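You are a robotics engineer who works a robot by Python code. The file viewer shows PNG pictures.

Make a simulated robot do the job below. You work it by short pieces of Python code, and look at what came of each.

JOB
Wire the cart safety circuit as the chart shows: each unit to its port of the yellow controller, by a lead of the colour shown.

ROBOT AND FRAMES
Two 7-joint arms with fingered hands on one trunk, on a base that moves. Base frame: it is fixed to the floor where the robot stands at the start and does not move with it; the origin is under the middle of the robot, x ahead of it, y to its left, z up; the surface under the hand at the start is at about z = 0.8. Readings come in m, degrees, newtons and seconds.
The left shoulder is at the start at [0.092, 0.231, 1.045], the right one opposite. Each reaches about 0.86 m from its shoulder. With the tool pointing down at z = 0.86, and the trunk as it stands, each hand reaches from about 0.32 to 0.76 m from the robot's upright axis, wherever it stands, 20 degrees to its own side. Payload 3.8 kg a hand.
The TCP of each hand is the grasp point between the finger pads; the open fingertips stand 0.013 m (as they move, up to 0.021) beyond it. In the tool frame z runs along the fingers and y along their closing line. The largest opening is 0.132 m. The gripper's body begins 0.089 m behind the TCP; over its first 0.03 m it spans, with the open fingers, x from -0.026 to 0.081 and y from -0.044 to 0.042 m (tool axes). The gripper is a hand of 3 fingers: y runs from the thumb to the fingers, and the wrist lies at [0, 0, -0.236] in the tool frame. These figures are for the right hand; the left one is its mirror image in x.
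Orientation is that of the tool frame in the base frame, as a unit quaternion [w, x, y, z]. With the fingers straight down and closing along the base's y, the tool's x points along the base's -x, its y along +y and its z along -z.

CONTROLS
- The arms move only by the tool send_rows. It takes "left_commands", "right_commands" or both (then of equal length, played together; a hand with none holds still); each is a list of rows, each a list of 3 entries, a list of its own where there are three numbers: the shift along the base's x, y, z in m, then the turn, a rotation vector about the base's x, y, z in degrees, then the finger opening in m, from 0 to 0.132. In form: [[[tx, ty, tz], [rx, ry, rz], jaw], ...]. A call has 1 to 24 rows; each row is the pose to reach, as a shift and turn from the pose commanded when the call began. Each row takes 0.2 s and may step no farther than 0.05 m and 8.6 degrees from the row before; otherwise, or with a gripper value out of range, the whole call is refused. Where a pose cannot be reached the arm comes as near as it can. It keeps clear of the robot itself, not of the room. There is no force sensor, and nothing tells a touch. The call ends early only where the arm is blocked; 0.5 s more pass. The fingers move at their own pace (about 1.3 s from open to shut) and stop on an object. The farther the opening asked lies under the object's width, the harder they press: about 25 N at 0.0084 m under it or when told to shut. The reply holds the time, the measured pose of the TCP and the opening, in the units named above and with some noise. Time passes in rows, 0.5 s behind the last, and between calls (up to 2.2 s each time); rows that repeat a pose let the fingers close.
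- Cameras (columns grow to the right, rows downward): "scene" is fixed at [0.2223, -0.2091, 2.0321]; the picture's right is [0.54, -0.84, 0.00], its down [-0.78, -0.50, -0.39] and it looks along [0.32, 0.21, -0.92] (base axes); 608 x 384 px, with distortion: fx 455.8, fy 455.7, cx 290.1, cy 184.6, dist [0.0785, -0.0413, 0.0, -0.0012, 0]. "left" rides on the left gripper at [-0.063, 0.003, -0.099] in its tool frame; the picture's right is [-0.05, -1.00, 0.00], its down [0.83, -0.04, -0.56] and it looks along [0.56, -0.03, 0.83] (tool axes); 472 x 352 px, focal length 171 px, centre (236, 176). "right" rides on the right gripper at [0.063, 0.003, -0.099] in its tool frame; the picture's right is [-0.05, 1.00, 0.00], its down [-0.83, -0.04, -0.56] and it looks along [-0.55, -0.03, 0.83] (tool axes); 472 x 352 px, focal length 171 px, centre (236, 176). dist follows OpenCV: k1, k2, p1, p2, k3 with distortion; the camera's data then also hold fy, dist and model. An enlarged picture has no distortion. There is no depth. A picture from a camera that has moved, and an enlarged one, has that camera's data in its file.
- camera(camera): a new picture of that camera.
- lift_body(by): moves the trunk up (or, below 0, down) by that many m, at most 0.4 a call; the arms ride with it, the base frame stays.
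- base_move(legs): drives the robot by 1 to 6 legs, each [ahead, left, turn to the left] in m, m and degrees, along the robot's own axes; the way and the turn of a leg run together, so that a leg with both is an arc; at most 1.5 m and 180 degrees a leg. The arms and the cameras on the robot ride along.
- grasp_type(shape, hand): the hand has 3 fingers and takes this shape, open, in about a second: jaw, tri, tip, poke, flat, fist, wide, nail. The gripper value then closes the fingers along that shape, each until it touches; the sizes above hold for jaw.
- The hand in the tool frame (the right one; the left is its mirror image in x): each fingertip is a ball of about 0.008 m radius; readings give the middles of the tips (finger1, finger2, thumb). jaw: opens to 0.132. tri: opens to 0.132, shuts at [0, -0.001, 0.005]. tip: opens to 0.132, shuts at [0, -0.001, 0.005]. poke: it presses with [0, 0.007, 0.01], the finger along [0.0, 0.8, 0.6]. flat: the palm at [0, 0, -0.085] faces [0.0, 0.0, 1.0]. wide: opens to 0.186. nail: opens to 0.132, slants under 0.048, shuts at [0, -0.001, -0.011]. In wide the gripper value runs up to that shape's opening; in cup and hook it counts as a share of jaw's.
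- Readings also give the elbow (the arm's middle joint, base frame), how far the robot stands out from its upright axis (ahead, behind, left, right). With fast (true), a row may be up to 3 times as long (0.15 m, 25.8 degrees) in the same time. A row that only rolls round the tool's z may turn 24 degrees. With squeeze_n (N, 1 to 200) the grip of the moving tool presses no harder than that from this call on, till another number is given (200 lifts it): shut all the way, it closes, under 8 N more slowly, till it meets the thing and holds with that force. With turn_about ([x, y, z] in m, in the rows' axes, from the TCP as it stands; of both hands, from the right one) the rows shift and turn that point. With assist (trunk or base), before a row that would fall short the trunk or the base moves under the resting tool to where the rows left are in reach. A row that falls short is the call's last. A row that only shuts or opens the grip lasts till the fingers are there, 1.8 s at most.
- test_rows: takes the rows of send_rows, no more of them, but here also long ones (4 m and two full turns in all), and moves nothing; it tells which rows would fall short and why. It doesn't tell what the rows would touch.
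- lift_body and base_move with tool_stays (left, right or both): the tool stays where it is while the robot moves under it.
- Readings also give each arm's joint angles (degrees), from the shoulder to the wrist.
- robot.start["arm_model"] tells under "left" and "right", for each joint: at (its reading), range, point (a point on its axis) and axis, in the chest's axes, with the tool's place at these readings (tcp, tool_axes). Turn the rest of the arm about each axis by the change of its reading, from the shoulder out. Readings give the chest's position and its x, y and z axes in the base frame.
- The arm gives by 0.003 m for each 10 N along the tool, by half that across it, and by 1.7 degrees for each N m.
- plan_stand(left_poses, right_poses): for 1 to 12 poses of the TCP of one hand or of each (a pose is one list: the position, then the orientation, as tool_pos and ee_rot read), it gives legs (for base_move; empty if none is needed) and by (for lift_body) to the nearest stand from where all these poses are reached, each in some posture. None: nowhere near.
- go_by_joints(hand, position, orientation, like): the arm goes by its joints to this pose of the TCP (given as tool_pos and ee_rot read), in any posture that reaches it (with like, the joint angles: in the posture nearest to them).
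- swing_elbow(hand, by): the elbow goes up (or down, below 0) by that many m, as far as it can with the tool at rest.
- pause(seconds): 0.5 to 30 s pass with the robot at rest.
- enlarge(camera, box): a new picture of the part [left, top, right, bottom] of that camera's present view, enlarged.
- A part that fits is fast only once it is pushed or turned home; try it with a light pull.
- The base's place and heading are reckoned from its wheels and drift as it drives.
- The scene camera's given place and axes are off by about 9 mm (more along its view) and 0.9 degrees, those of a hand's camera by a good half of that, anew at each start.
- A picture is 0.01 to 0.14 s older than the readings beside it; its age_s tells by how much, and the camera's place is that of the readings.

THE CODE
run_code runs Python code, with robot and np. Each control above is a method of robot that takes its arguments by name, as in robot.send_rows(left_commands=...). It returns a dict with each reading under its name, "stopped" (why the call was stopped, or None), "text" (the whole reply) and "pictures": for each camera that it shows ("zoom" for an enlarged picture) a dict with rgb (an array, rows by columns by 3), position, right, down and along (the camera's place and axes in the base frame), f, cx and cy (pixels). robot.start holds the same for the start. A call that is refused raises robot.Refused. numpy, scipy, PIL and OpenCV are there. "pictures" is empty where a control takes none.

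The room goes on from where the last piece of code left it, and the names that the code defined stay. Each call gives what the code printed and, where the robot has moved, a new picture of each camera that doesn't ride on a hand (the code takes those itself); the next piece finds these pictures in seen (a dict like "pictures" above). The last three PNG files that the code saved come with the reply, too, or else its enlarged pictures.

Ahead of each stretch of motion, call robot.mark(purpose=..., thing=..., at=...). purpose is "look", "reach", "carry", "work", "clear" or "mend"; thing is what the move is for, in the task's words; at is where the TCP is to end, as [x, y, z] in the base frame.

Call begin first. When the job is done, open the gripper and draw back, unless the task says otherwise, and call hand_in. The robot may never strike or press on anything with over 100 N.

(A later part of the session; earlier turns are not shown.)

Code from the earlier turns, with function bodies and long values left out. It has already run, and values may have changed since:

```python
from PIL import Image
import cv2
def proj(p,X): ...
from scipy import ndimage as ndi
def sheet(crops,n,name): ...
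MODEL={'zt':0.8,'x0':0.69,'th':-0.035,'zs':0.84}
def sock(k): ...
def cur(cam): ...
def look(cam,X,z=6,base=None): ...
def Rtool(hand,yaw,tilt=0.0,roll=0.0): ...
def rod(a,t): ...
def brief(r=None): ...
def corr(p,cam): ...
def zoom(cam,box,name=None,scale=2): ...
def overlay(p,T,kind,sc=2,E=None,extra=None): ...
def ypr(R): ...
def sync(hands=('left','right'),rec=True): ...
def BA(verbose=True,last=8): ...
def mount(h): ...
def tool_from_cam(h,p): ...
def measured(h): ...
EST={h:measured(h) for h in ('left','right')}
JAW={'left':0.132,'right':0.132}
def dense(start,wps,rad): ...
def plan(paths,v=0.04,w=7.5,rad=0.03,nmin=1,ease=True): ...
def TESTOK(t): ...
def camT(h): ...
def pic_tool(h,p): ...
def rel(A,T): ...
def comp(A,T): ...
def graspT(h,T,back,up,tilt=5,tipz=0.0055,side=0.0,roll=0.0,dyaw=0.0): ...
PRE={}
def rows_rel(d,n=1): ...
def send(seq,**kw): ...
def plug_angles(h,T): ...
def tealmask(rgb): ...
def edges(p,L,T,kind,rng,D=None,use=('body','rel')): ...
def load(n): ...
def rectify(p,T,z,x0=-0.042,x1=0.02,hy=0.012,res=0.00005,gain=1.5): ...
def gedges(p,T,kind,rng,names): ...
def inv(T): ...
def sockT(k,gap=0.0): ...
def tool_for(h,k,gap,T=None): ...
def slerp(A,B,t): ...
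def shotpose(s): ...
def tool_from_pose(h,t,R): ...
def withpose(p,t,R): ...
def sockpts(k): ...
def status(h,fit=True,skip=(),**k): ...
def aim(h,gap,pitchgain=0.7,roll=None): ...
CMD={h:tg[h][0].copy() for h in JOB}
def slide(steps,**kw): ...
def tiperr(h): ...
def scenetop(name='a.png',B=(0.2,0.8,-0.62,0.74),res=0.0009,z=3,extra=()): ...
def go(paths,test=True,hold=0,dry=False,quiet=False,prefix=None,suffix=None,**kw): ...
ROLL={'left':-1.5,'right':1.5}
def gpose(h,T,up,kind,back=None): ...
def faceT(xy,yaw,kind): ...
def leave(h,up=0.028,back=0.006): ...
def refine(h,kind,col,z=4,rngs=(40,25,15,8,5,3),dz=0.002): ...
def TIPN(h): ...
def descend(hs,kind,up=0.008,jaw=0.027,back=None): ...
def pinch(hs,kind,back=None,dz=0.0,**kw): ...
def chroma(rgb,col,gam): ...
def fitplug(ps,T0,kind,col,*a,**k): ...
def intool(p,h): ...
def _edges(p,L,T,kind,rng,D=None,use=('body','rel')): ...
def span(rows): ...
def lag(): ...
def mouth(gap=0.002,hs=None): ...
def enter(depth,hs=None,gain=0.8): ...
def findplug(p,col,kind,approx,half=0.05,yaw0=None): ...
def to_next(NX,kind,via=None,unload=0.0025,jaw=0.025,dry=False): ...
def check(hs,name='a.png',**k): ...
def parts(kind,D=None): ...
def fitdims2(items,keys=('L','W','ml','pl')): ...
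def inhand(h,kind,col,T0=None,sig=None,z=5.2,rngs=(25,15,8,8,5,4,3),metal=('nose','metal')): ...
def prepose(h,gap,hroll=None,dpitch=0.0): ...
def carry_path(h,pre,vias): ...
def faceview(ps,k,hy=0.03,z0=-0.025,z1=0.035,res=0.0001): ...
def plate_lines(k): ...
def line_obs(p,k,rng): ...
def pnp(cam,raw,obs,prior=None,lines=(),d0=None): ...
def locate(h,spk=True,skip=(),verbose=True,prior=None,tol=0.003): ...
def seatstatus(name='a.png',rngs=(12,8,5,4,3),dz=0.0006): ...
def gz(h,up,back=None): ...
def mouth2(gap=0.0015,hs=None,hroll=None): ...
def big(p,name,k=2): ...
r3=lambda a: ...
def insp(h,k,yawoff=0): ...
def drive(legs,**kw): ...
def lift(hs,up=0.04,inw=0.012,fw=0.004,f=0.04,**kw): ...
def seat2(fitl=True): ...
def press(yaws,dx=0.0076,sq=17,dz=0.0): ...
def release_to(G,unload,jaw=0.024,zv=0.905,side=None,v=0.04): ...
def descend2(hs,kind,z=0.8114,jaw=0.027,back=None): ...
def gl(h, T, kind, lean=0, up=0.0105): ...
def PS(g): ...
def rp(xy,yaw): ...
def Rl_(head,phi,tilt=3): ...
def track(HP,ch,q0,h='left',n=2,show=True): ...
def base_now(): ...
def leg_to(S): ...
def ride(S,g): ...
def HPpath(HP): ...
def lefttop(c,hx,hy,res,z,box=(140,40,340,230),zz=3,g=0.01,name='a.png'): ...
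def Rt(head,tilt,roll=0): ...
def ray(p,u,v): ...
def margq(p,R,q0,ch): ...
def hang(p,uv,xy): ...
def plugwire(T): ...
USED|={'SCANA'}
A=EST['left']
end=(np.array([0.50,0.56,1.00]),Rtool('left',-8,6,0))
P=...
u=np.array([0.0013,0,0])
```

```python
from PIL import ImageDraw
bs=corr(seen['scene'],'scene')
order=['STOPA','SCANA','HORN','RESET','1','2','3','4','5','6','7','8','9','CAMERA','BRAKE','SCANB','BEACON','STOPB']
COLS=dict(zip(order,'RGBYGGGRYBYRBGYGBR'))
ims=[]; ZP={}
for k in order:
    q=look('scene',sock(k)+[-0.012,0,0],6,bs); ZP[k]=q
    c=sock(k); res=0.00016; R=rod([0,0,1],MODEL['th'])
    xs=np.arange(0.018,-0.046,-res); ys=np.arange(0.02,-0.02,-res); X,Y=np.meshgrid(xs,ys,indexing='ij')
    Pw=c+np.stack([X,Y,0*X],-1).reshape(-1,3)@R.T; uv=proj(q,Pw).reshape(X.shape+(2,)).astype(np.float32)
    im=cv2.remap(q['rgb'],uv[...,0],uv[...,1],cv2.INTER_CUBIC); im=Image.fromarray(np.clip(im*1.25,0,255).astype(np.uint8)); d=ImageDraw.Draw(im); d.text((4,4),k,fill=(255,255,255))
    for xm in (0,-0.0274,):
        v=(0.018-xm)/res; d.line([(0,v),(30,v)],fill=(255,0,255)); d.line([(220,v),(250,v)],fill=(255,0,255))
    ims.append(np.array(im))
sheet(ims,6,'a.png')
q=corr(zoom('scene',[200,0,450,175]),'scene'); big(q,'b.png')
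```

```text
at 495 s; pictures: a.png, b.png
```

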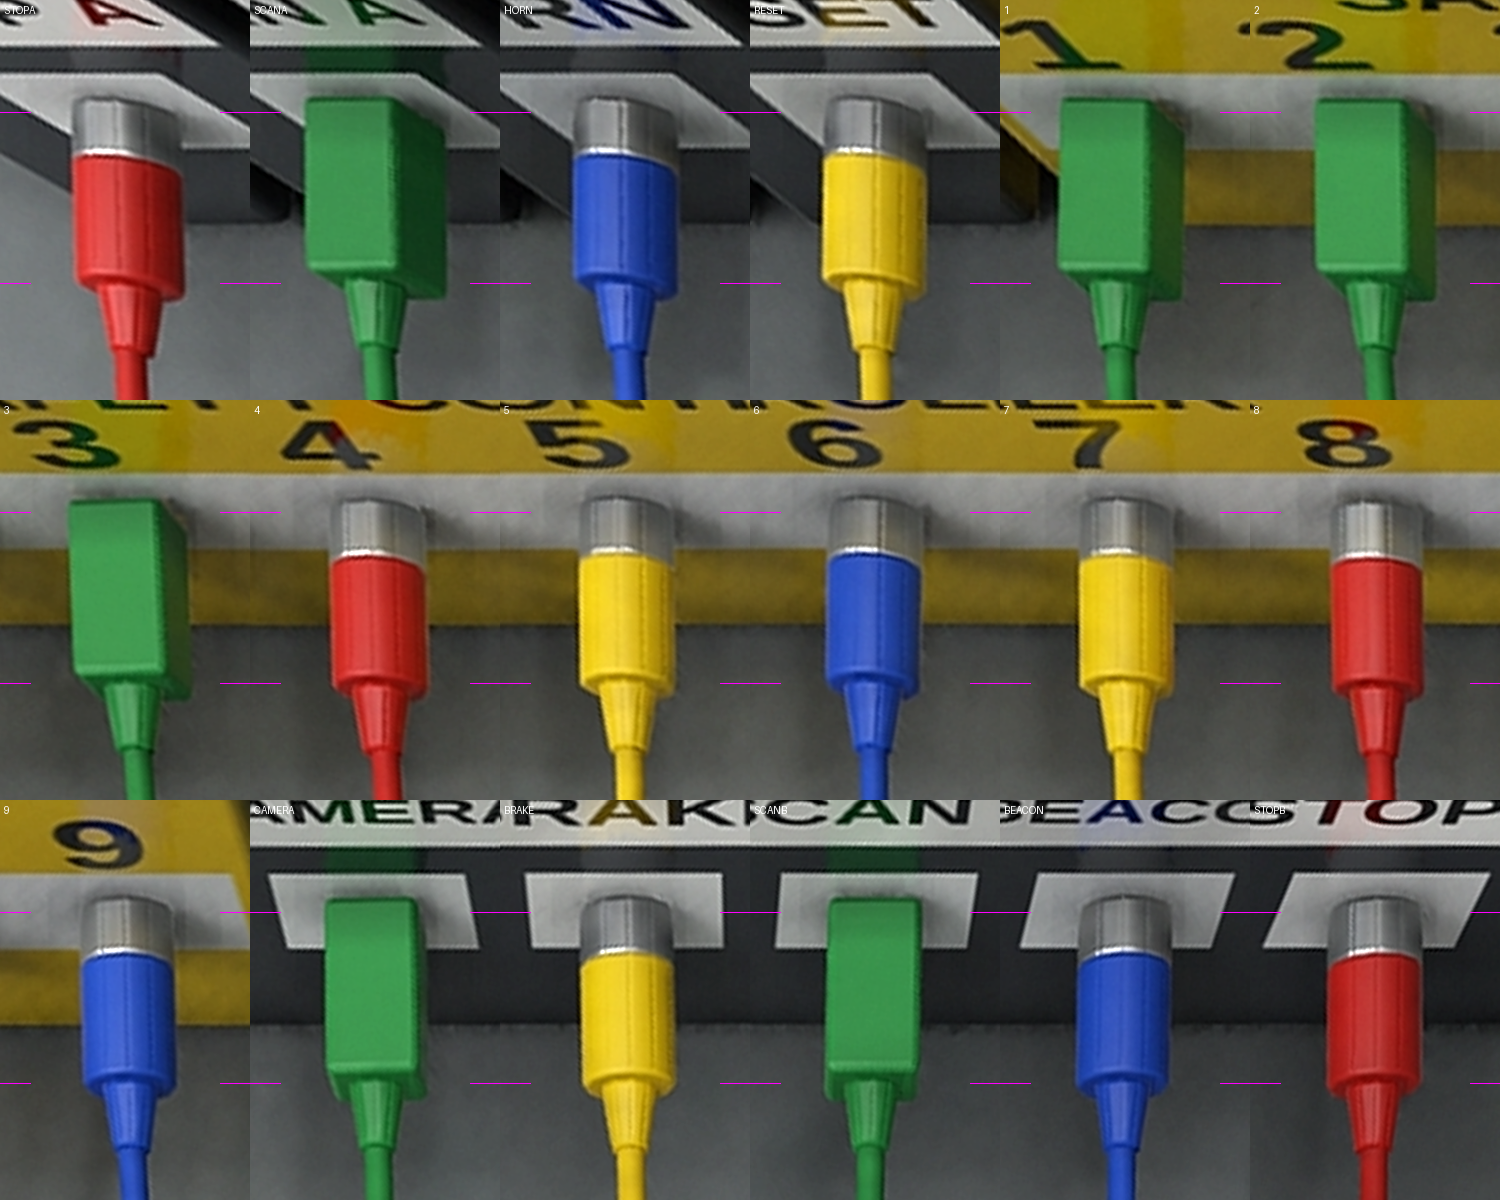

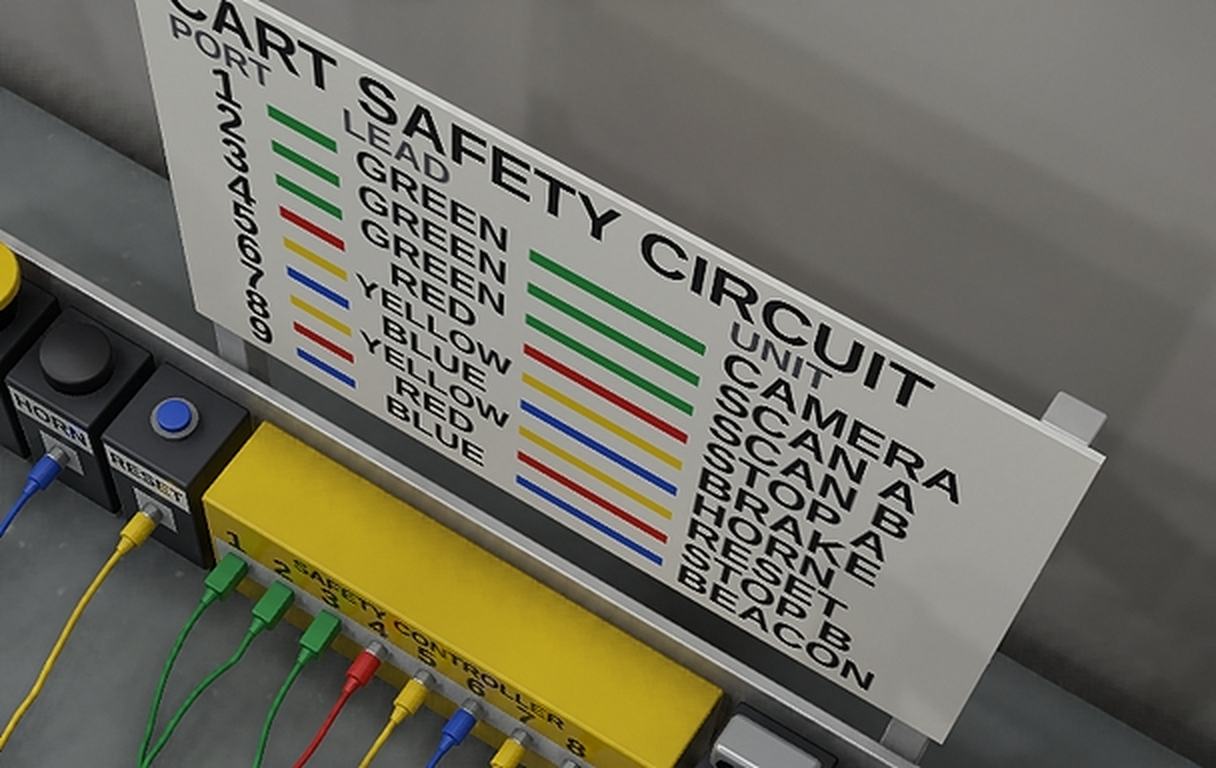

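```python
def prof(k,q,zoff,y0=-0.002,y1=0.002,x0=0.014,x1=-0.045):
    c=sock(k); res=0.00005; R=rod([0,0,1],MODEL['th'])
    xs=np.arange(x0,x1,-res); ys=np.linspace(y0,y1,15); X,Y=np.meshgrid(xs,ys,indexing='ij')
    Pw=c+np.stack([X,Y,0*X+zoff],-1).reshape(-1,3)@R.T; uv=proj(q,Pw).reshape(X.shape+(2,)).astype(np.float32)
    return xs,cv2.remap(q['rgb'].astype(np.float32),uv[...,0],uv[...,1],cv2.INTER_CUBIC).mean(1)
def edge(xs,sig,lo,hi,sign):
    g=ndi.gaussian_filter1d(sig,4,order=1)*sign; m=(xs>lo)&(xs<hi); i=np.nonzero(m)[0][np.argmax(g[m])]; return xs[i]*1e3
out={}
for rep in range(2):
  for k in order:
    q=ZP[k] if rep==0 else look('scene',sock(k)+[-0.012,0,0],6,bs)
    xs,P=prof(k,q,0.0074); sat=(P.max(1)-P.min(1))/(P.max(1)+10)
    rj=COLS[k]=='G'
    e1=edge(xs,sat,-0.004,0.003,1) if rj else edge(xs,sat,-0.013,-0.006,1)
    # plate top edge (socket plane), as reference
    ctrl=k.isdigit()
    e0=edge(xs,P[:,2],0.001,0.007,1)
    out.setdefault(k,[]).append((e1,e0))
for k in order:
    a=np.array(out[k]); print('%-7s %s  edge %s  plate %s  diff %.2f'%(k,COLS[k],np.round(a[:,0],2),np.round(a[:,1],2),(a[:,0]-a[:,1]).mean()))
```

```text
STOPA   R  edge [-9.5 -9.5]  plate [3.45 3.45]  diff -12.95
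SCANA   G  edge [-0.3 -0.3]  plate [3.5 3.5]  diff -3.80
HORN    B  edge [-9.4 -9.4]  plate [3.5 3.5]  diff -12.90
RESET   Y  edge [-9.2  -9.25]  plate [3.4 3.4]  diff -12.62
1       G  edge [-0.45 -0.45]  plate [3.9 3.9]  diff -4.35
2       G  edge [-0.55 -0.55]  plate [3.85 3.85]  diff -4.40
3       G  edge [-0.65 -0.65]  plate [3.4 3.4]  diff -4.05
4       R  edge [-9.7 -9.7]  plate [3.9 3.9]  diff -13.60
5       Y  edge [-9.2 -9.2]  plate [3.35 3.35]  diff -12.55
6       B  edge [-9.25 -9.25]  plate [3.45 3.45]  diff -12.70
7       Y  edge [-9.4 -9.4]  plate [3.5 3.5]  diff -12.90
8       R  edge [-10.05 -10.05]  plate [4.35 4.35]  diff -14.40
9       B  edge [-9.3 -9.3]  plate [4.15 4.15]  diff -13.45
CAMERA  G  edge [-0.4 -0.4]  plate [3.35 3.4 ]  diff -3.77
BRAKE   Y  edge [-9.15 -9.15]  plate [3.5 3.5]  diff -12.65
SCANB   G  edge [-0.4 -0.4]  plate [3.45 3.45]  diff -3.85
BEACON  B  edge [-9.15 -9.15]  plate [3.45 3.45]  diff -12.60
STOPB   R  edge [-9.25 -9.25]  plate [3.55 3.55]  diff -12.80
at 495 s; pictures: 3043_zoom.png, 3044_zoom.png, 3045_zoom.png
```

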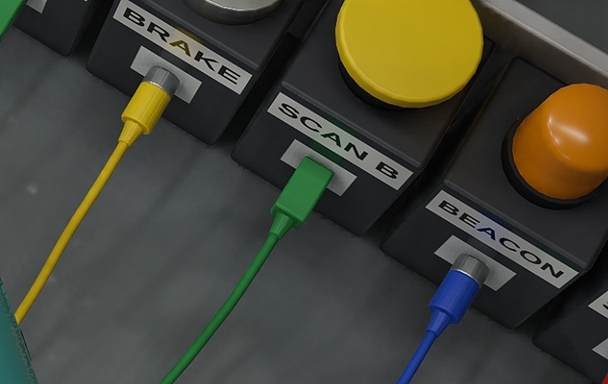

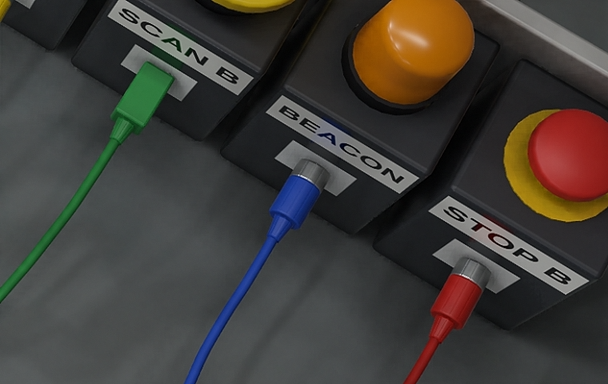

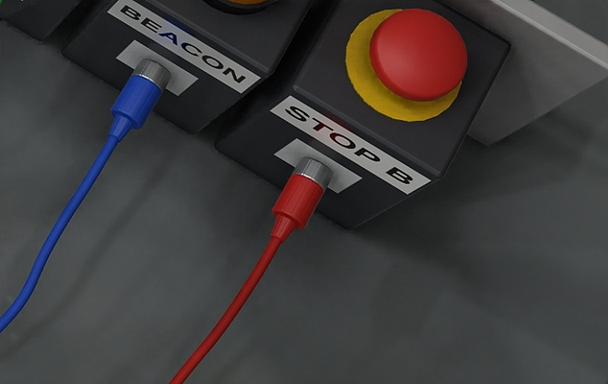

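```python
rc=[k for k in order if COLS[k]!='G']
W=900; im=Image.new('RGB',(1500,len(rc)*70),(0,0,0)); d=ImageDraw.Draw(im)
for i,k in enumerate(rc):
    q=ZP[k]; xs,P=prof(k,q,0.0074,-0.0015,0.0015,0.008,-0.047); L=P@[0.3,0.59,0.11]
    strip=np.repeat(np.clip(P*1.25,0,255).astype(np.uint8)[None],60,0); im.paste(Image.fromarray(strip).resize((1400,60)),(80,i*70)); d.text((4,i*70+25),k,fill=(255,255,255))
    g=ndi.gaussian_filter1d(L,3,order=1)
    def pk(lo,hi,s):
        m=np.nonzero((xs>lo)&(xs<hi))[0]; return xs[m[np.argmax(s*g[m])]]*1e3
    m=np.nonzero((xs>-0.0105)&(xs<-0.0075))[0]; hl=xs[m[np.argmax(ndi.gaussian_filter1d(P.min(1),3)[m])]]*1e3
    print('%-7s front %.2f  highlight %.2f  tail %.2f'%(k,pk(-0.002,0.0012,-1),hl,pk(-0.031,-0.027,-1)))
for mm in (0,-9.3,-28.8):
    x=80+1400*(8-mm)/55; d.line([(x,0),(x,len(rc)*70)],fill=(255,0,255))
im.save('a.png')
```

```text
STOPA   front -0.10  highlight -8.90  tail -28.45
HORN    front -0.05  highlight -8.75  tail -28.25
RESET   front 0.05  highlight -8.65  tail -28.30
4       front -0.30  highlight -9.10  tail -28.70
5       front 0.05  highlight -8.65  tail -28.35
6       front 0.05  highlight -8.60  tail -28.05
7       front -0.15  highlight -8.80  tail -28.65
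8       front -0.45  highlight -9.40  tail -29.20
9       front 0.05  highlight -8.70  tail -28.20
BRAKE   front 0.05  highlight -8.60  tail -28.35
BEACON  front 0.10  highlight -8.55  tail -28.15
STOPB   front -0.05  highlight -8.70  tail -28.35
at 495 s; pictures: a.png
```

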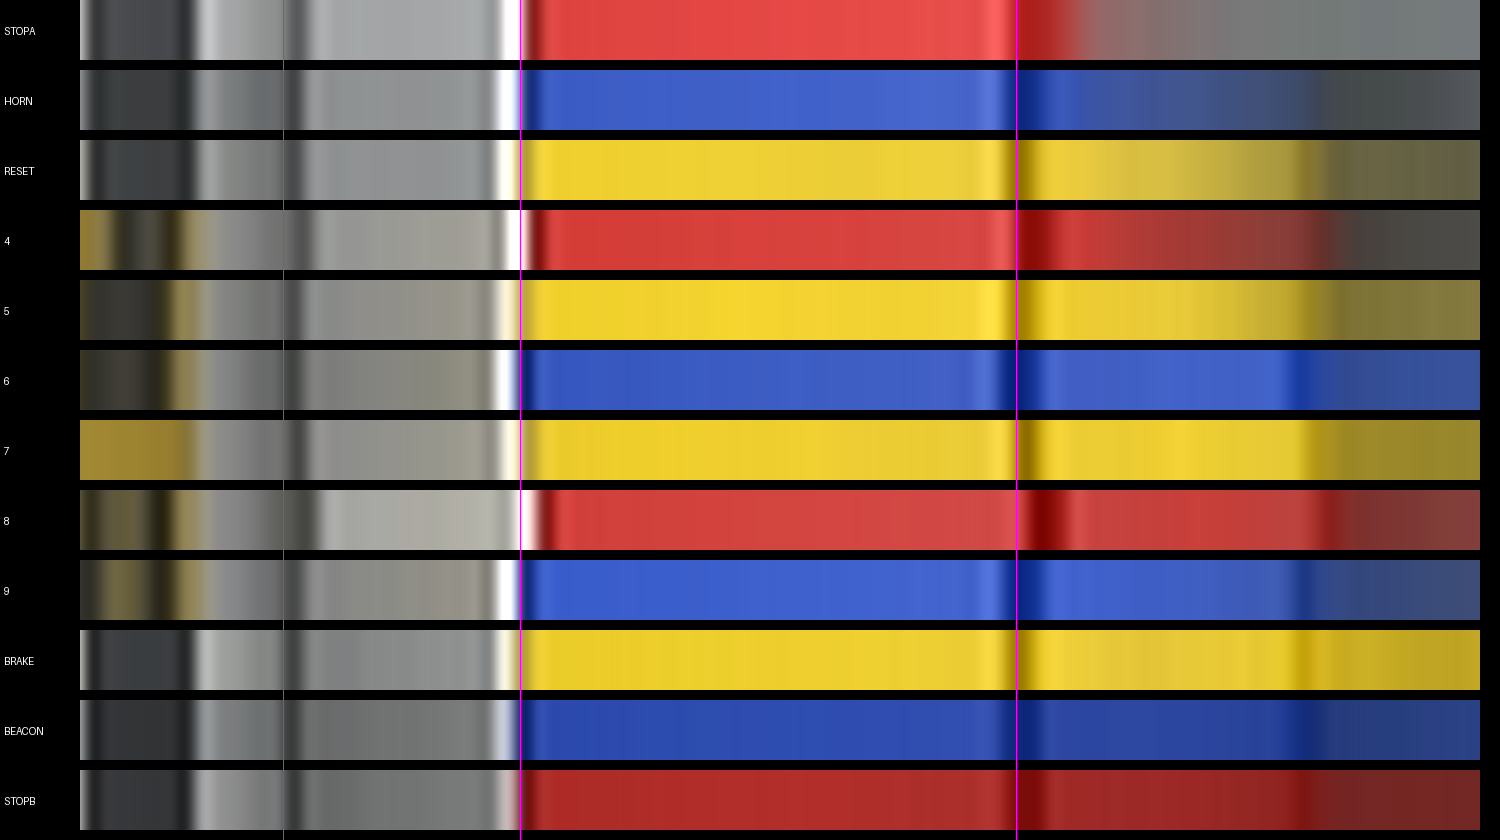

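```python
KIND='rca'; COL='R'; JOB={'right':'8'}
EST['right']=measured('right'); CMD['right']=EST['right'][0].copy(); JAW['right']=0.027
def gseat(h,T,back=0.022,dyaw=0.0,up=0.0):
    yaw=ypr(T[1])[0]; R=Rtool(h,yaw+dyaw,3,ROLL[h]); ax=np.array([np.cos(np.radians(yaw)),np.sin(np.radians(yaw)),0])
    return T[0]-ax*back+[0,0,up]-R[:,2]*0.0055,R
T8=sockT('8'); g=gseat('right',T8,dyaw=2); print(T8[0],g[0])
robot.mark(purpose='reach',thing='red plug in port 8',at=g[0].tolist())
A=EST['right']; top=(g[0]+[-0.009,0,0.032],g[1])
r=go({'right':[(np.array([0.60,-0.035,0.935]),slerp(A[1],g[1],0.8),0.023),(top[0],top[1],0.021)]},v=0.028,rad=0.03)
def seatfit(h,k,col='R',kind='rca'):
    base=corr(cur(h),h); T0=sockT(k); p=look(h,T0[0]-T0[1][:,0]*0.014,4,base)
    T,i=fitplug([p],T0,kind,col,[0.01,0.01,0.002,0.002,0.002,0.03],rngs=(25,15,8,5,3)); T,i=fitplug([p],T,kind,col,[0.01,0.01,0.002,0.002,0.002,0.03],rngs=(6,4,3),metal=('metal',))
    A=pic_tool(h,p); EST[h]=A; PRE[h]=rel(A,T)
    print(h,'plug vs model mm',np.round(rel(T0,T)[0]*1e3,1),np.round(ypr(T[1]),1),i['n'],round(i['med'],2),'tips in plug frame',np.round(((TIPN(h)-PRE[h][0])@PRE[h][1])*1e3,1).tolist())
    return T,overlay(p,T,kind,2)
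T8f,im=seatfit('right','8'); sheet([im],1,'a.png')
```

```text
[ 0.6838 -0.0089  0.8503] [ 0.6615 -0.0081  0.8558]
right 11 rows; at [ 0.6508 -0.0085  0.8863] err mm [-1.8 -0.4 -1.5] deg [-0.08  0.2   0.05] open 0.021
right plug vs model mm [ 1.5  1.7 -3.5] [-2.  0. -0.] 130 0.63 tips in plug frame [[-47.4, 16.2, 33.6], [-23.5, 16.9, 34.1], [-34.5, -21.4, 34.3]]
at 497 s; pictures: scene, a.png
```

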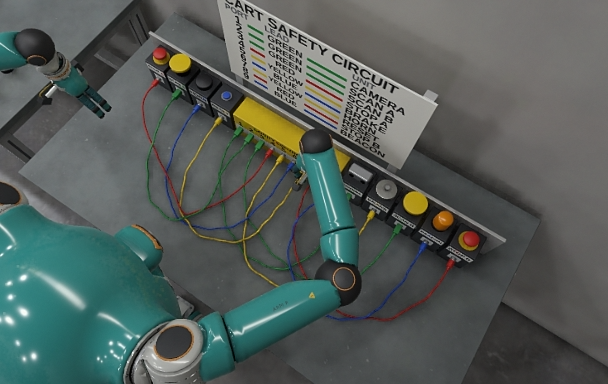

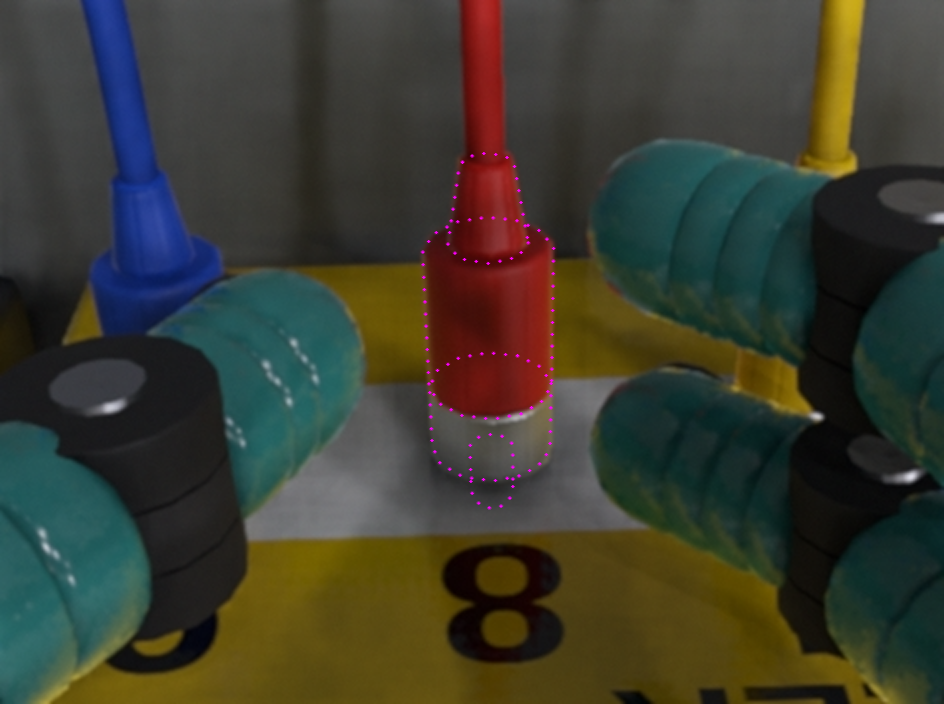

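```python
T8c=(T8[0]+T8[1]@np.array([-0.0008,0.0018,0]),T8[1]); g=gseat('right',T8c,dyaw=2)
r=go({'right':[(g[0]+[-0.005,0,0.014],g[1],0.021),(g[0]+[-0.002,0,0.002],g[1],0.021),(g[0],g[1],0.021)]},v=0.01,nmin=5,rad=0.004,test=False)
T8f,im=seatfit('right','8'); sheet([im],1,'a.png')
```

```text
right 6 rows; at [ 0.6612 -0.0071  0.858 ] err mm [ 0.4 -0.9  2.2] deg [0.09 0.03 0.  ] open 0.0204
right plug vs model mm [-0.6 -0.9 -1.6] [-2.   0.1 -0. ] 153 0.93 tips in plug frame [[-35.6, 19.4, 3.9], [-11.6, 20.0, 4.5], [-22.7, -17.7, 4.5]]
at 499 s; pictures: scene, a.png
```

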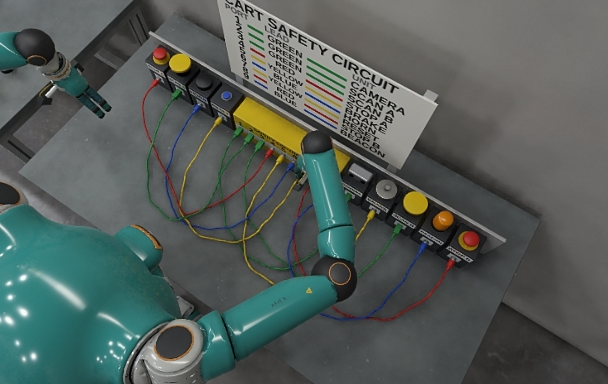

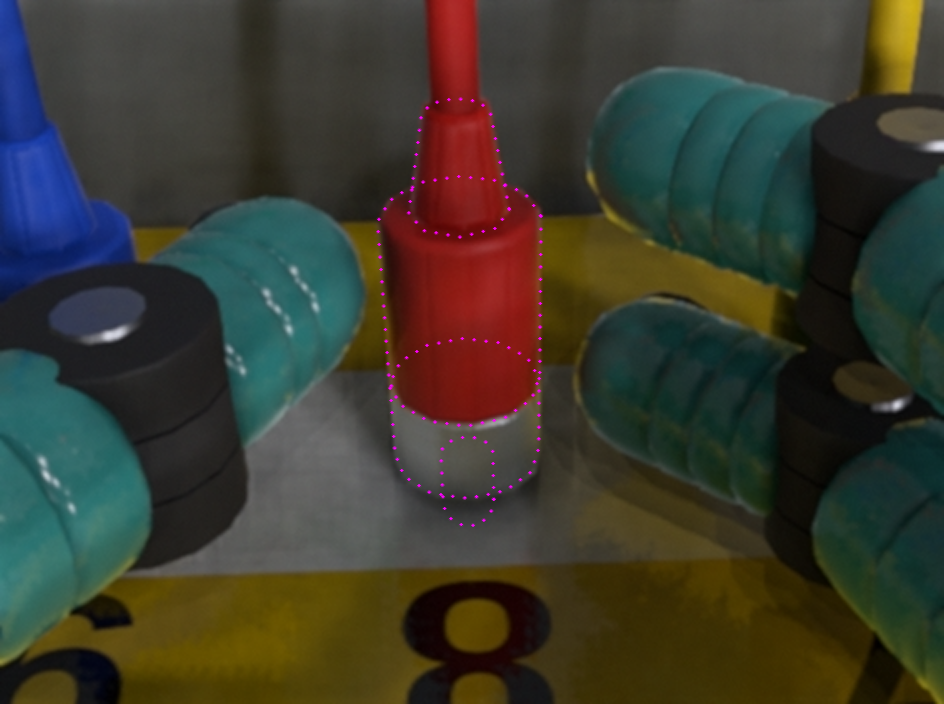

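```python
robot.mark(purpose='work',thing='press the red plug home in port 8',at=[0.663,-0.008,0.855])
r=slide({'right':[(0.001,-0.001,-0.003,0.021),(0.001,-0.001,-0.003,0.0)]},squeeze_n=14)
T8f,im0=seatfit('right','8')
r=slide({'right':[(x,0,0) for x in (0.002,0.004,0.006,0.008)]},squeeze_n=18)
T8f,im1=seatfit('right','8'); sheet([im0,im1],2,'a.png')
```

```text
right at [ 0.6638 -0.0076  0.8548] err mm [ 3.   1.  -0.3] deg [-0.06  0.03 -0.06] open 0.0107 [[0.0116, 0.011, 0.0047], [-0.0117, 0.0134, 0.0054], [0.0003, -0.0147, 0.0034]]
right plug vs model mm [ 0.8  0.4 -0.3] [-3.  0. -0.] 126 0.88 tips in plug frame [[-34.4, 12.7, 0.3], [-10.4, 13.7, 0.9], [-21.3, -14.5, 1.2]]
right at [ 0.6648 -0.0082  0.8546] err mm [-5.7 -0.2 -1.4] deg [-0.08  0.47  0.25] open 0.0107 [[0.0116, 0.011, 0.0047], [-0.0125, 0.0134, 0.0051], [0.0, -0.0133, 0.0035]]
right plug vs model mm [ 1.3 -0.5 -1. ] [-3.8  0.  -0. ] 113 0.65 tips in plug frame [[-33.7, 12.4, -0.0], [-9.7, 13.8, 0.4], [-20.0, -14.6, 0.9]]
at 502 s; pictures: scene, a.png
```

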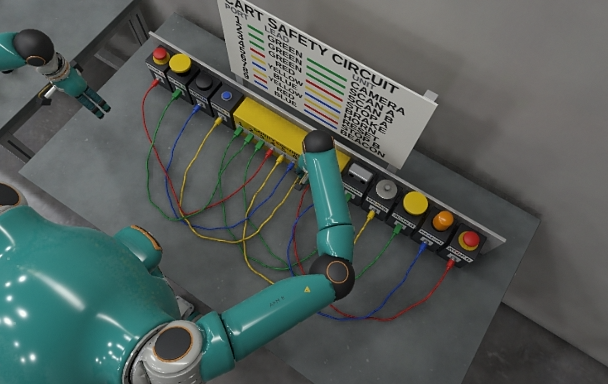

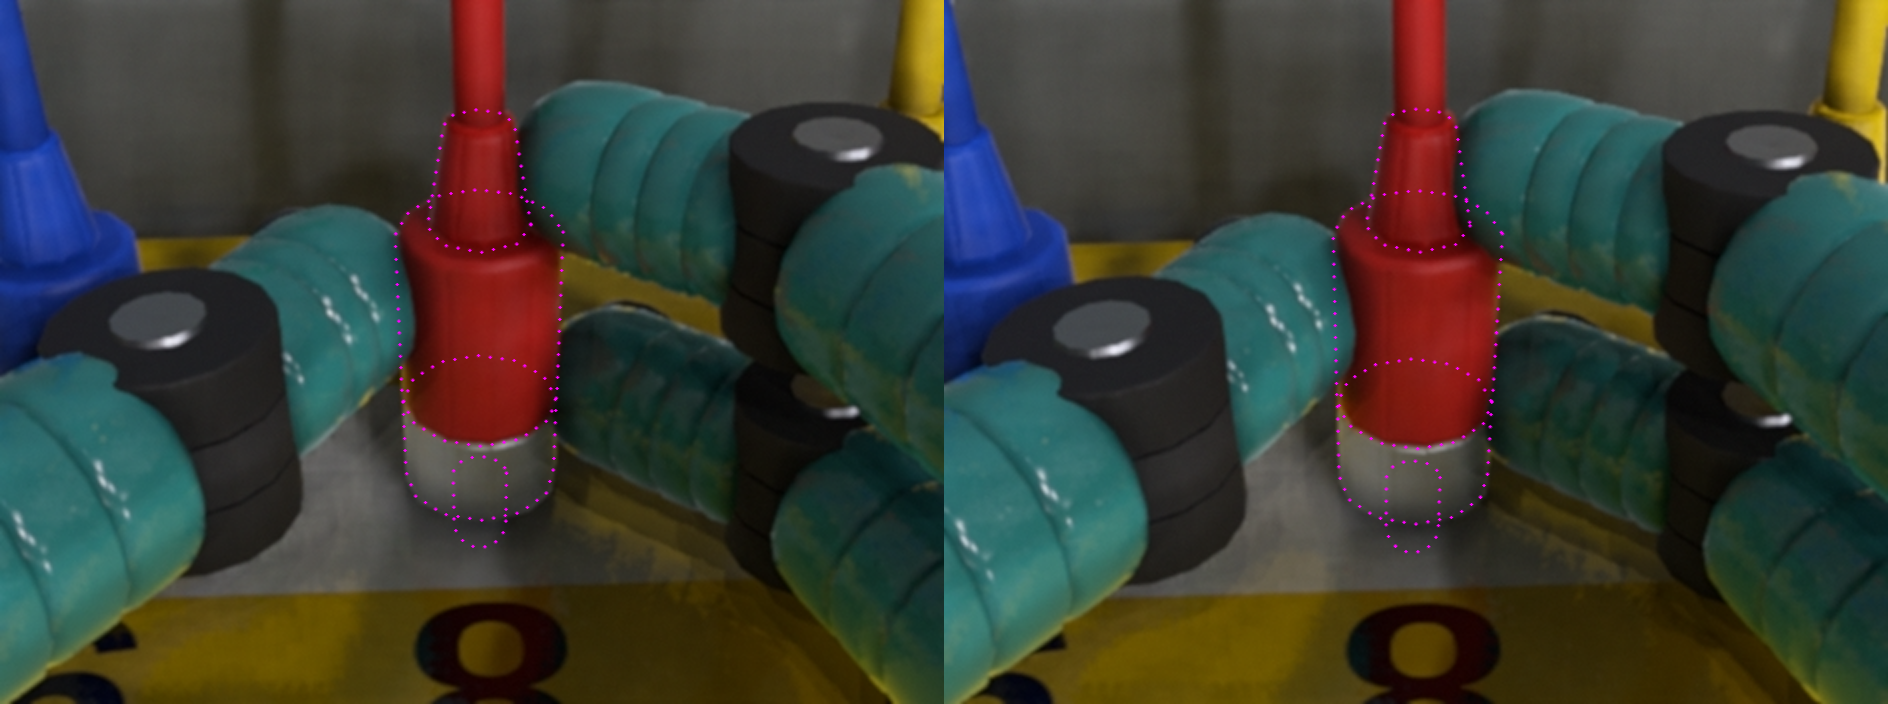

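```python
def gapidx(h,k,T):
    base=corr(cur(h),h); p=look(h,T[0]-T[1][:,0]*0.002,6,base)
    xs=np.arange(-0.016,0.014,0.00005); ys=np.linspace(-0.0015,0.0015,11); X,Y=np.meshgrid(xs,ys,indexing='ij')
    Pw=T[0]+np.stack([X,Y,0*X+0.0074],-1).reshape(-1,3)@T[1].T; uv=proj(p,Pw).reshape(X.shape+(2,)).astype(np.float32)
    P=cv2.remap(p['rgb'].astype(np.float32),uv[...,0],uv[...,1],cv2.INTER_CUBIC).mean(1)
    e1=edge(xs,P[:,1],-0.012,-0.007,1); e0=edge(xs,P[:,2],0.004,0.0135,-1); print('boundary %.2f stripe %.2f  distance %.2f'%(e1,e0,e0-e1)); return p
p0=gapidx('right','8',T8f)
r=slide({'right':[(x,0,0) for x in (0.0015,0.003,0.0045)]},squeeze_n=22)
T8f,im1=seatfit('right','8'); p1=gapidx('right','8',T8f); sheet([im1],1,'a.png')
```

```text
boundary -9.80 stripe 8.25  distance 18.05
right at [ 0.6652 -0.0081  0.8543] err mm [-3.3  0.5 -0.6] deg [ 0.14  0.22 -0.08] open 0.0108 [[0.0116, 0.011, 0.0047], [-0.0125, 0.0134, 0.0051], [0.0, -0.0133, 0.0035]]
right plug vs model mm [ 1.6  0.2 -2.3] [-3.8  0.  -0. ] 102 0.69 tips in plug frame [[-33.8, 12.2, 0.7], [-9.8, 13.6, 1.0], [-20.2, -14.8, 1.5]]
boundary -9.65 stripe 8.05  distance 17.70
at 502 s; pictures: scene, a.png
```

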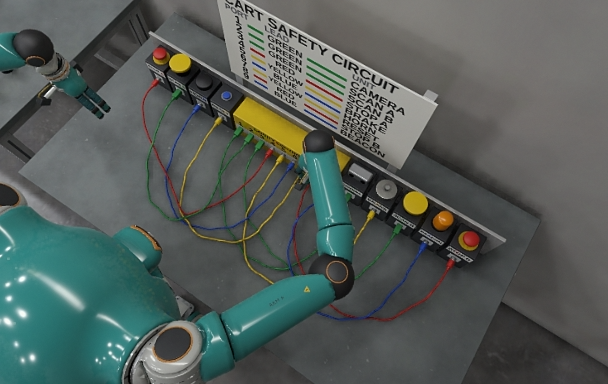

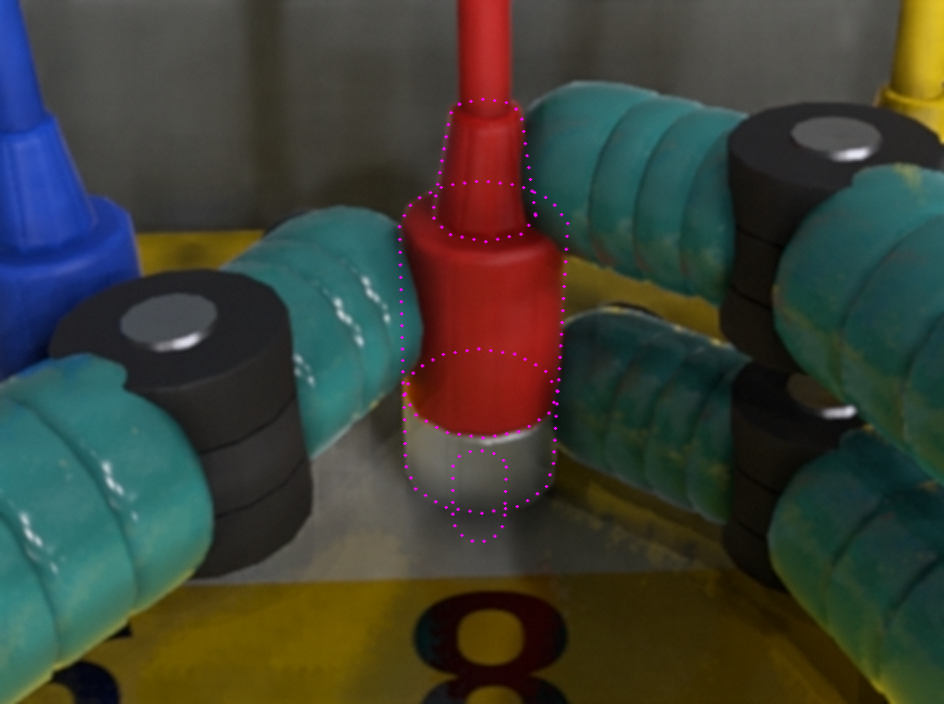

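```python
robot.mark(purpose='work',thing='light pull on the red plug in port 8',at=[0.664,-0.008,0.855])
r=slide({'right':[(-0.004,0,0),(-0.008,0,0),(-0.011,0,0),(-0.0122,0,0)]},squeeze_n=16)
T8f,im1=seatfit('right','8'); p1=gapidx('right','8',T8f); sheet([im1],1,'a.png')
print(np.round((EST['right'][0]-CMD['right'])*1e3,1))
```

```text
right at [ 0.663  -0.0075  0.854 ] err mm [11.  -0.1 -0.3] deg [-0.02 -0.82 -0.25] open 0.0109 [[0.0116, 0.011, 0.0047], [-0.0125, 0.0134, 0.0051], [0.0, -0.0133, 0.0035]]
right plug vs model mm [ 1.5  0.8 -2.2] [-3.9  0.  -0. ] 108 0.58 tips in plug frame [[-34.4, 12.4, 0.1], [-10.5, 13.7, 0.8], [-20.9, -14.8, 1.1]]
boundary -9.70 stripe 8.35  distance 18.05
[1.3 0.1 1.1]
at 503 s; pictures: scene, a.png
```

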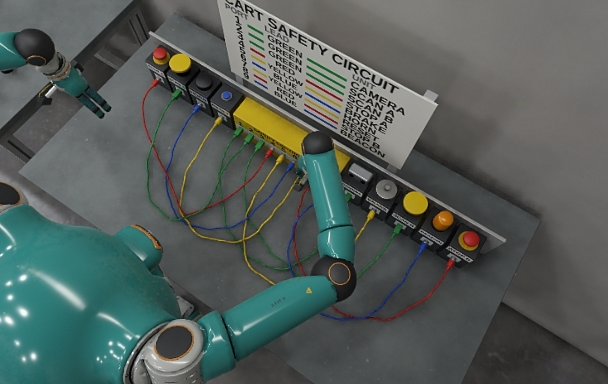

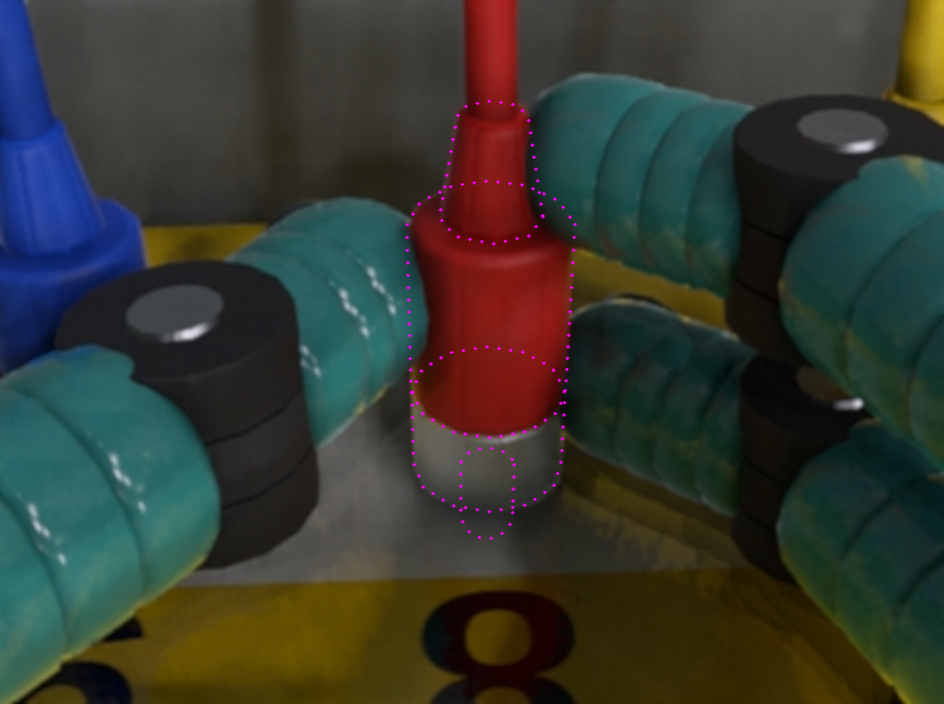

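```python
A=EST['right']; end=(np.array([0.46,-0.14,1.0]),Rtool('right',-10,6,0))
robot.mark(purpose='clear',thing='red plug in port 8',at=end[0].tolist())
P={'right':[(A[0]+[-0.007,0,0.030],A[1],0.022),(np.array([0.60,-0.04,0.94]),slerp(A[1],end[1],0.4),0.045),(end[0],end[1],0.07)]}
u=np.array([0.0012,0,0])
r=go(P,prefix={'right':[(u,0.0),(u,0.021)]},v=0.03,rad=0.02)
bs=corr(cur('scene'),'scene')
def depthrep(keys):
    for k in keys:
        q=look('scene',sock(k)+[-0.012,0,0],6,bs); ZP[k]=q
        xs,P=prof(k,q,0.0074,-0.0015,0.0015,0.008,-0.047); L=P@[0.3,0.59,0.11]; g=ndi.gaussian_filter1d(L,3,order=1)
        def pk(lo,hi,s):
            m=np.nonzero((xs>lo)&(xs<hi))[0]; return xs[m[np.argmax(s*g[m])]]*1e3
        m=np.nonzero((xs>-0.0105)&(xs<-0.0075))[0]; hl=xs[m[np.argmax(ndi.gaussian_filter1d(P.min(1),3)[m])]]*1e3
        print('%-7s front %.2f  highlight %.2f  tail %.2f'%(k,pk(-0.002,0.0012,-1),hl,pk(-0.031,-0.027,-1)))
depthrep(['4','5','6','7','8','9'])
q=look('scene',sock('6')+[-0.012,0,0],5,bs); big(q,'a.png')
```

```text
right 14 rows; at [ 0.4618 -0.1396  1.0001] err mm [1.8 0.4 0.1] deg [ 0.19 -0.23  0.18] open 0.068
4       front -0.30  highlight -9.10  tail -28.70
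5       front 0.05  highlight -8.65  tail -28.35
6       front 0.10  highlight -8.60  tail -28.05
7       front -0.25  highlight -8.90  tail -28.80
8       front -0.10  highlight -8.85  tail -28.45
9       front 0.05  highlight -8.70  tail -28.25
at 507 s; pictures: scene, a.png
```

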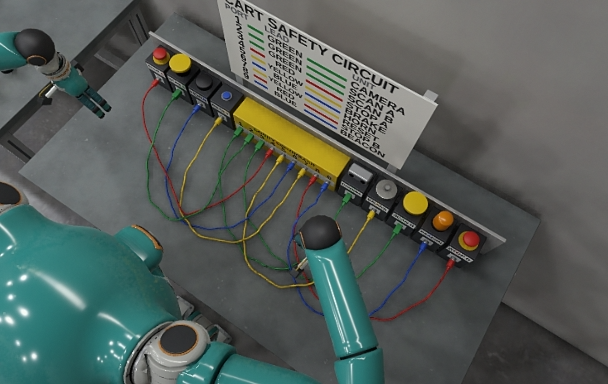

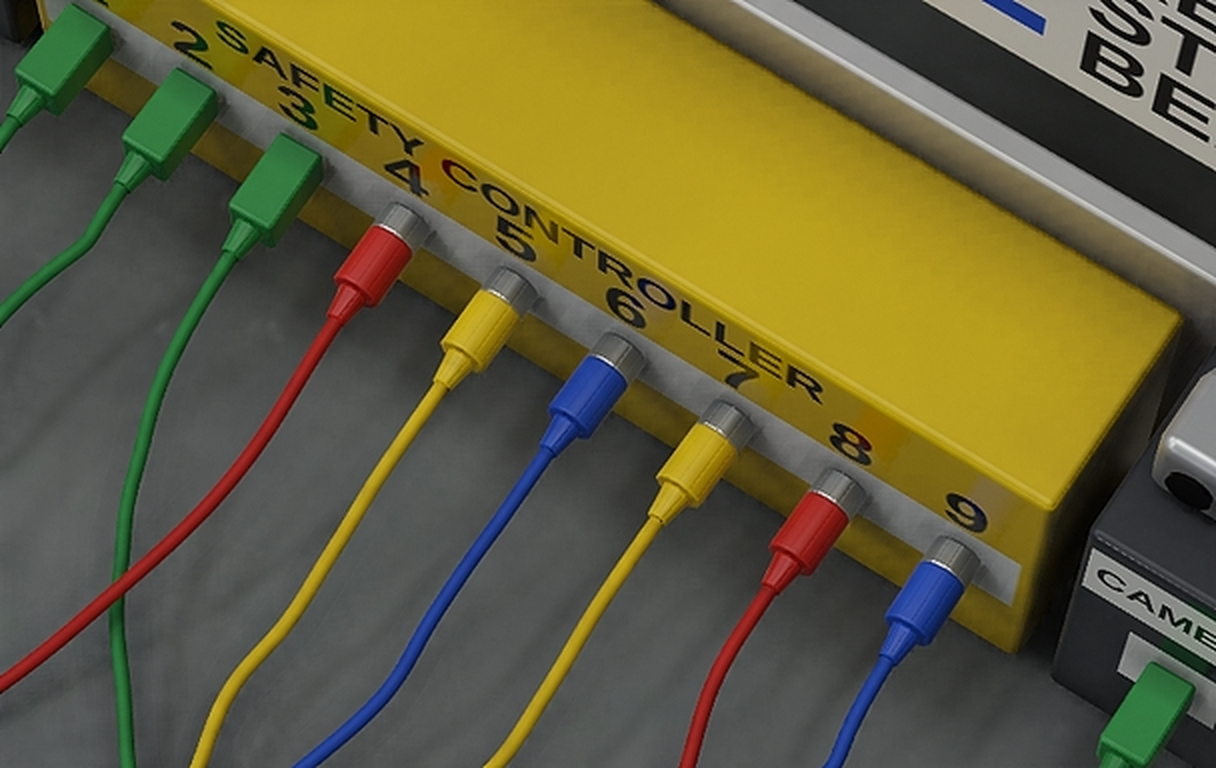

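```python
a0=robot.start['pictures']['scene']['rgb']; a1=cur('scene')['rgb']
sheet([np.array(Image.fromarray(x).resize((912,576),Image.LANCZOS)) for x in (a0,a1)],2,'a.png')
T=scenetop('b.png',B=(0.25,0.85,-0.62,0.74),res=0.0009)
brief()
```

```text
left [0.4962 0.5665 0.9993] open 0.0683 q [ 52 108 -29 124 104 -82 -54] elbow [0.24 0.75 1.25]
right [ 0.465  -0.1341  0.9994] open 0.068 q [ 73  97 -44 127 100 -88 -32] elbow [ 0.22 -0.34  1.22]
base [0.0987, 0.2097, -3.4] chest [0.1123, 0.2131, 1.1516] [0.9597, -0.0596, -0.2747] trunk [-0.447, 0.035] t 507.5 stopped None
at 507 s; pictures: a.png, b.png
```

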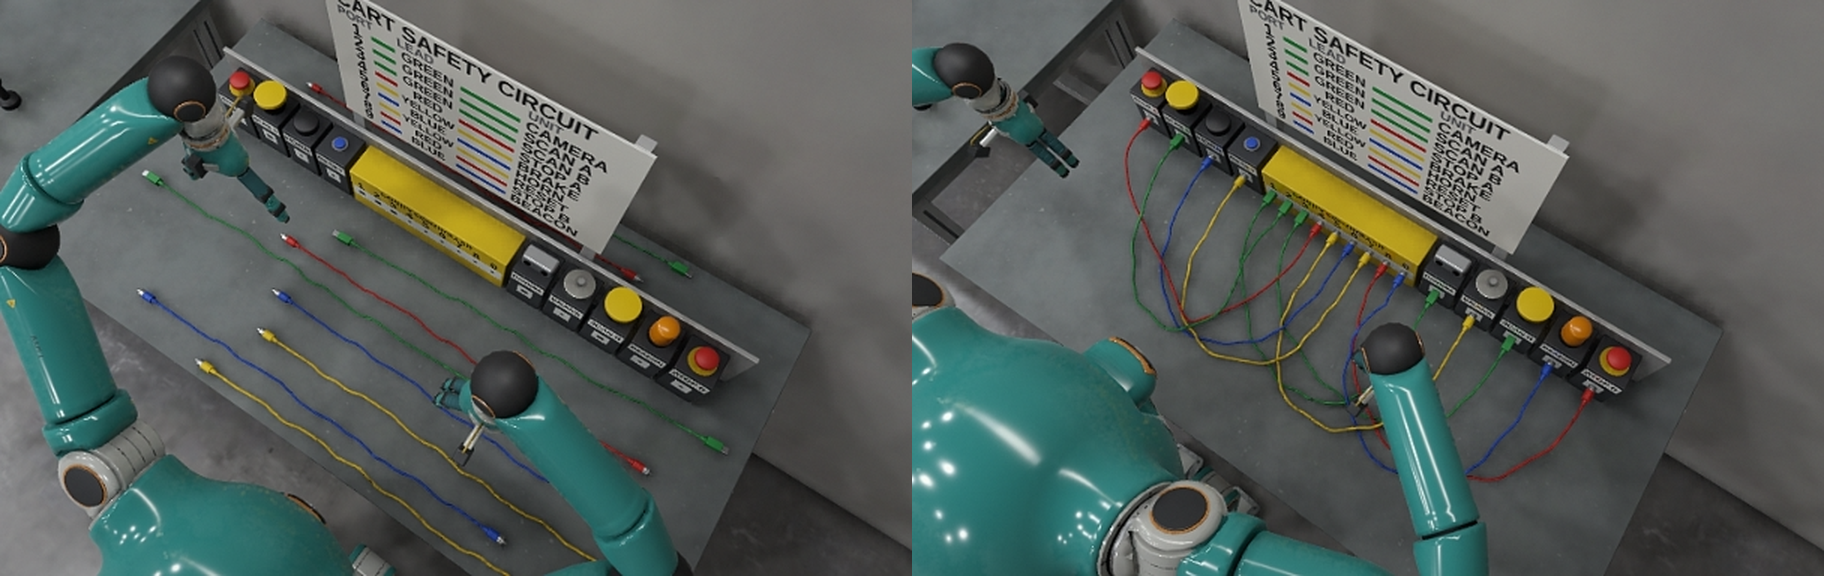

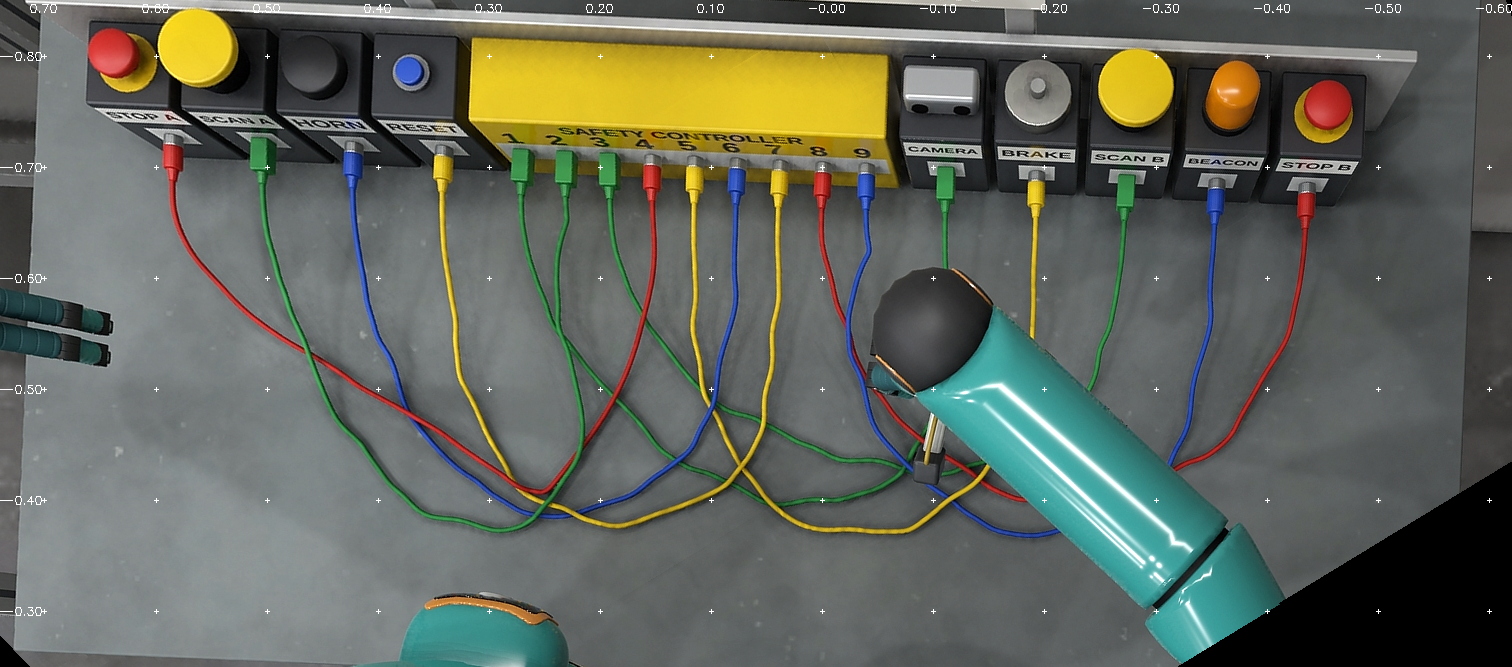

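Request:
hand_in()

```text
Handed in.
```

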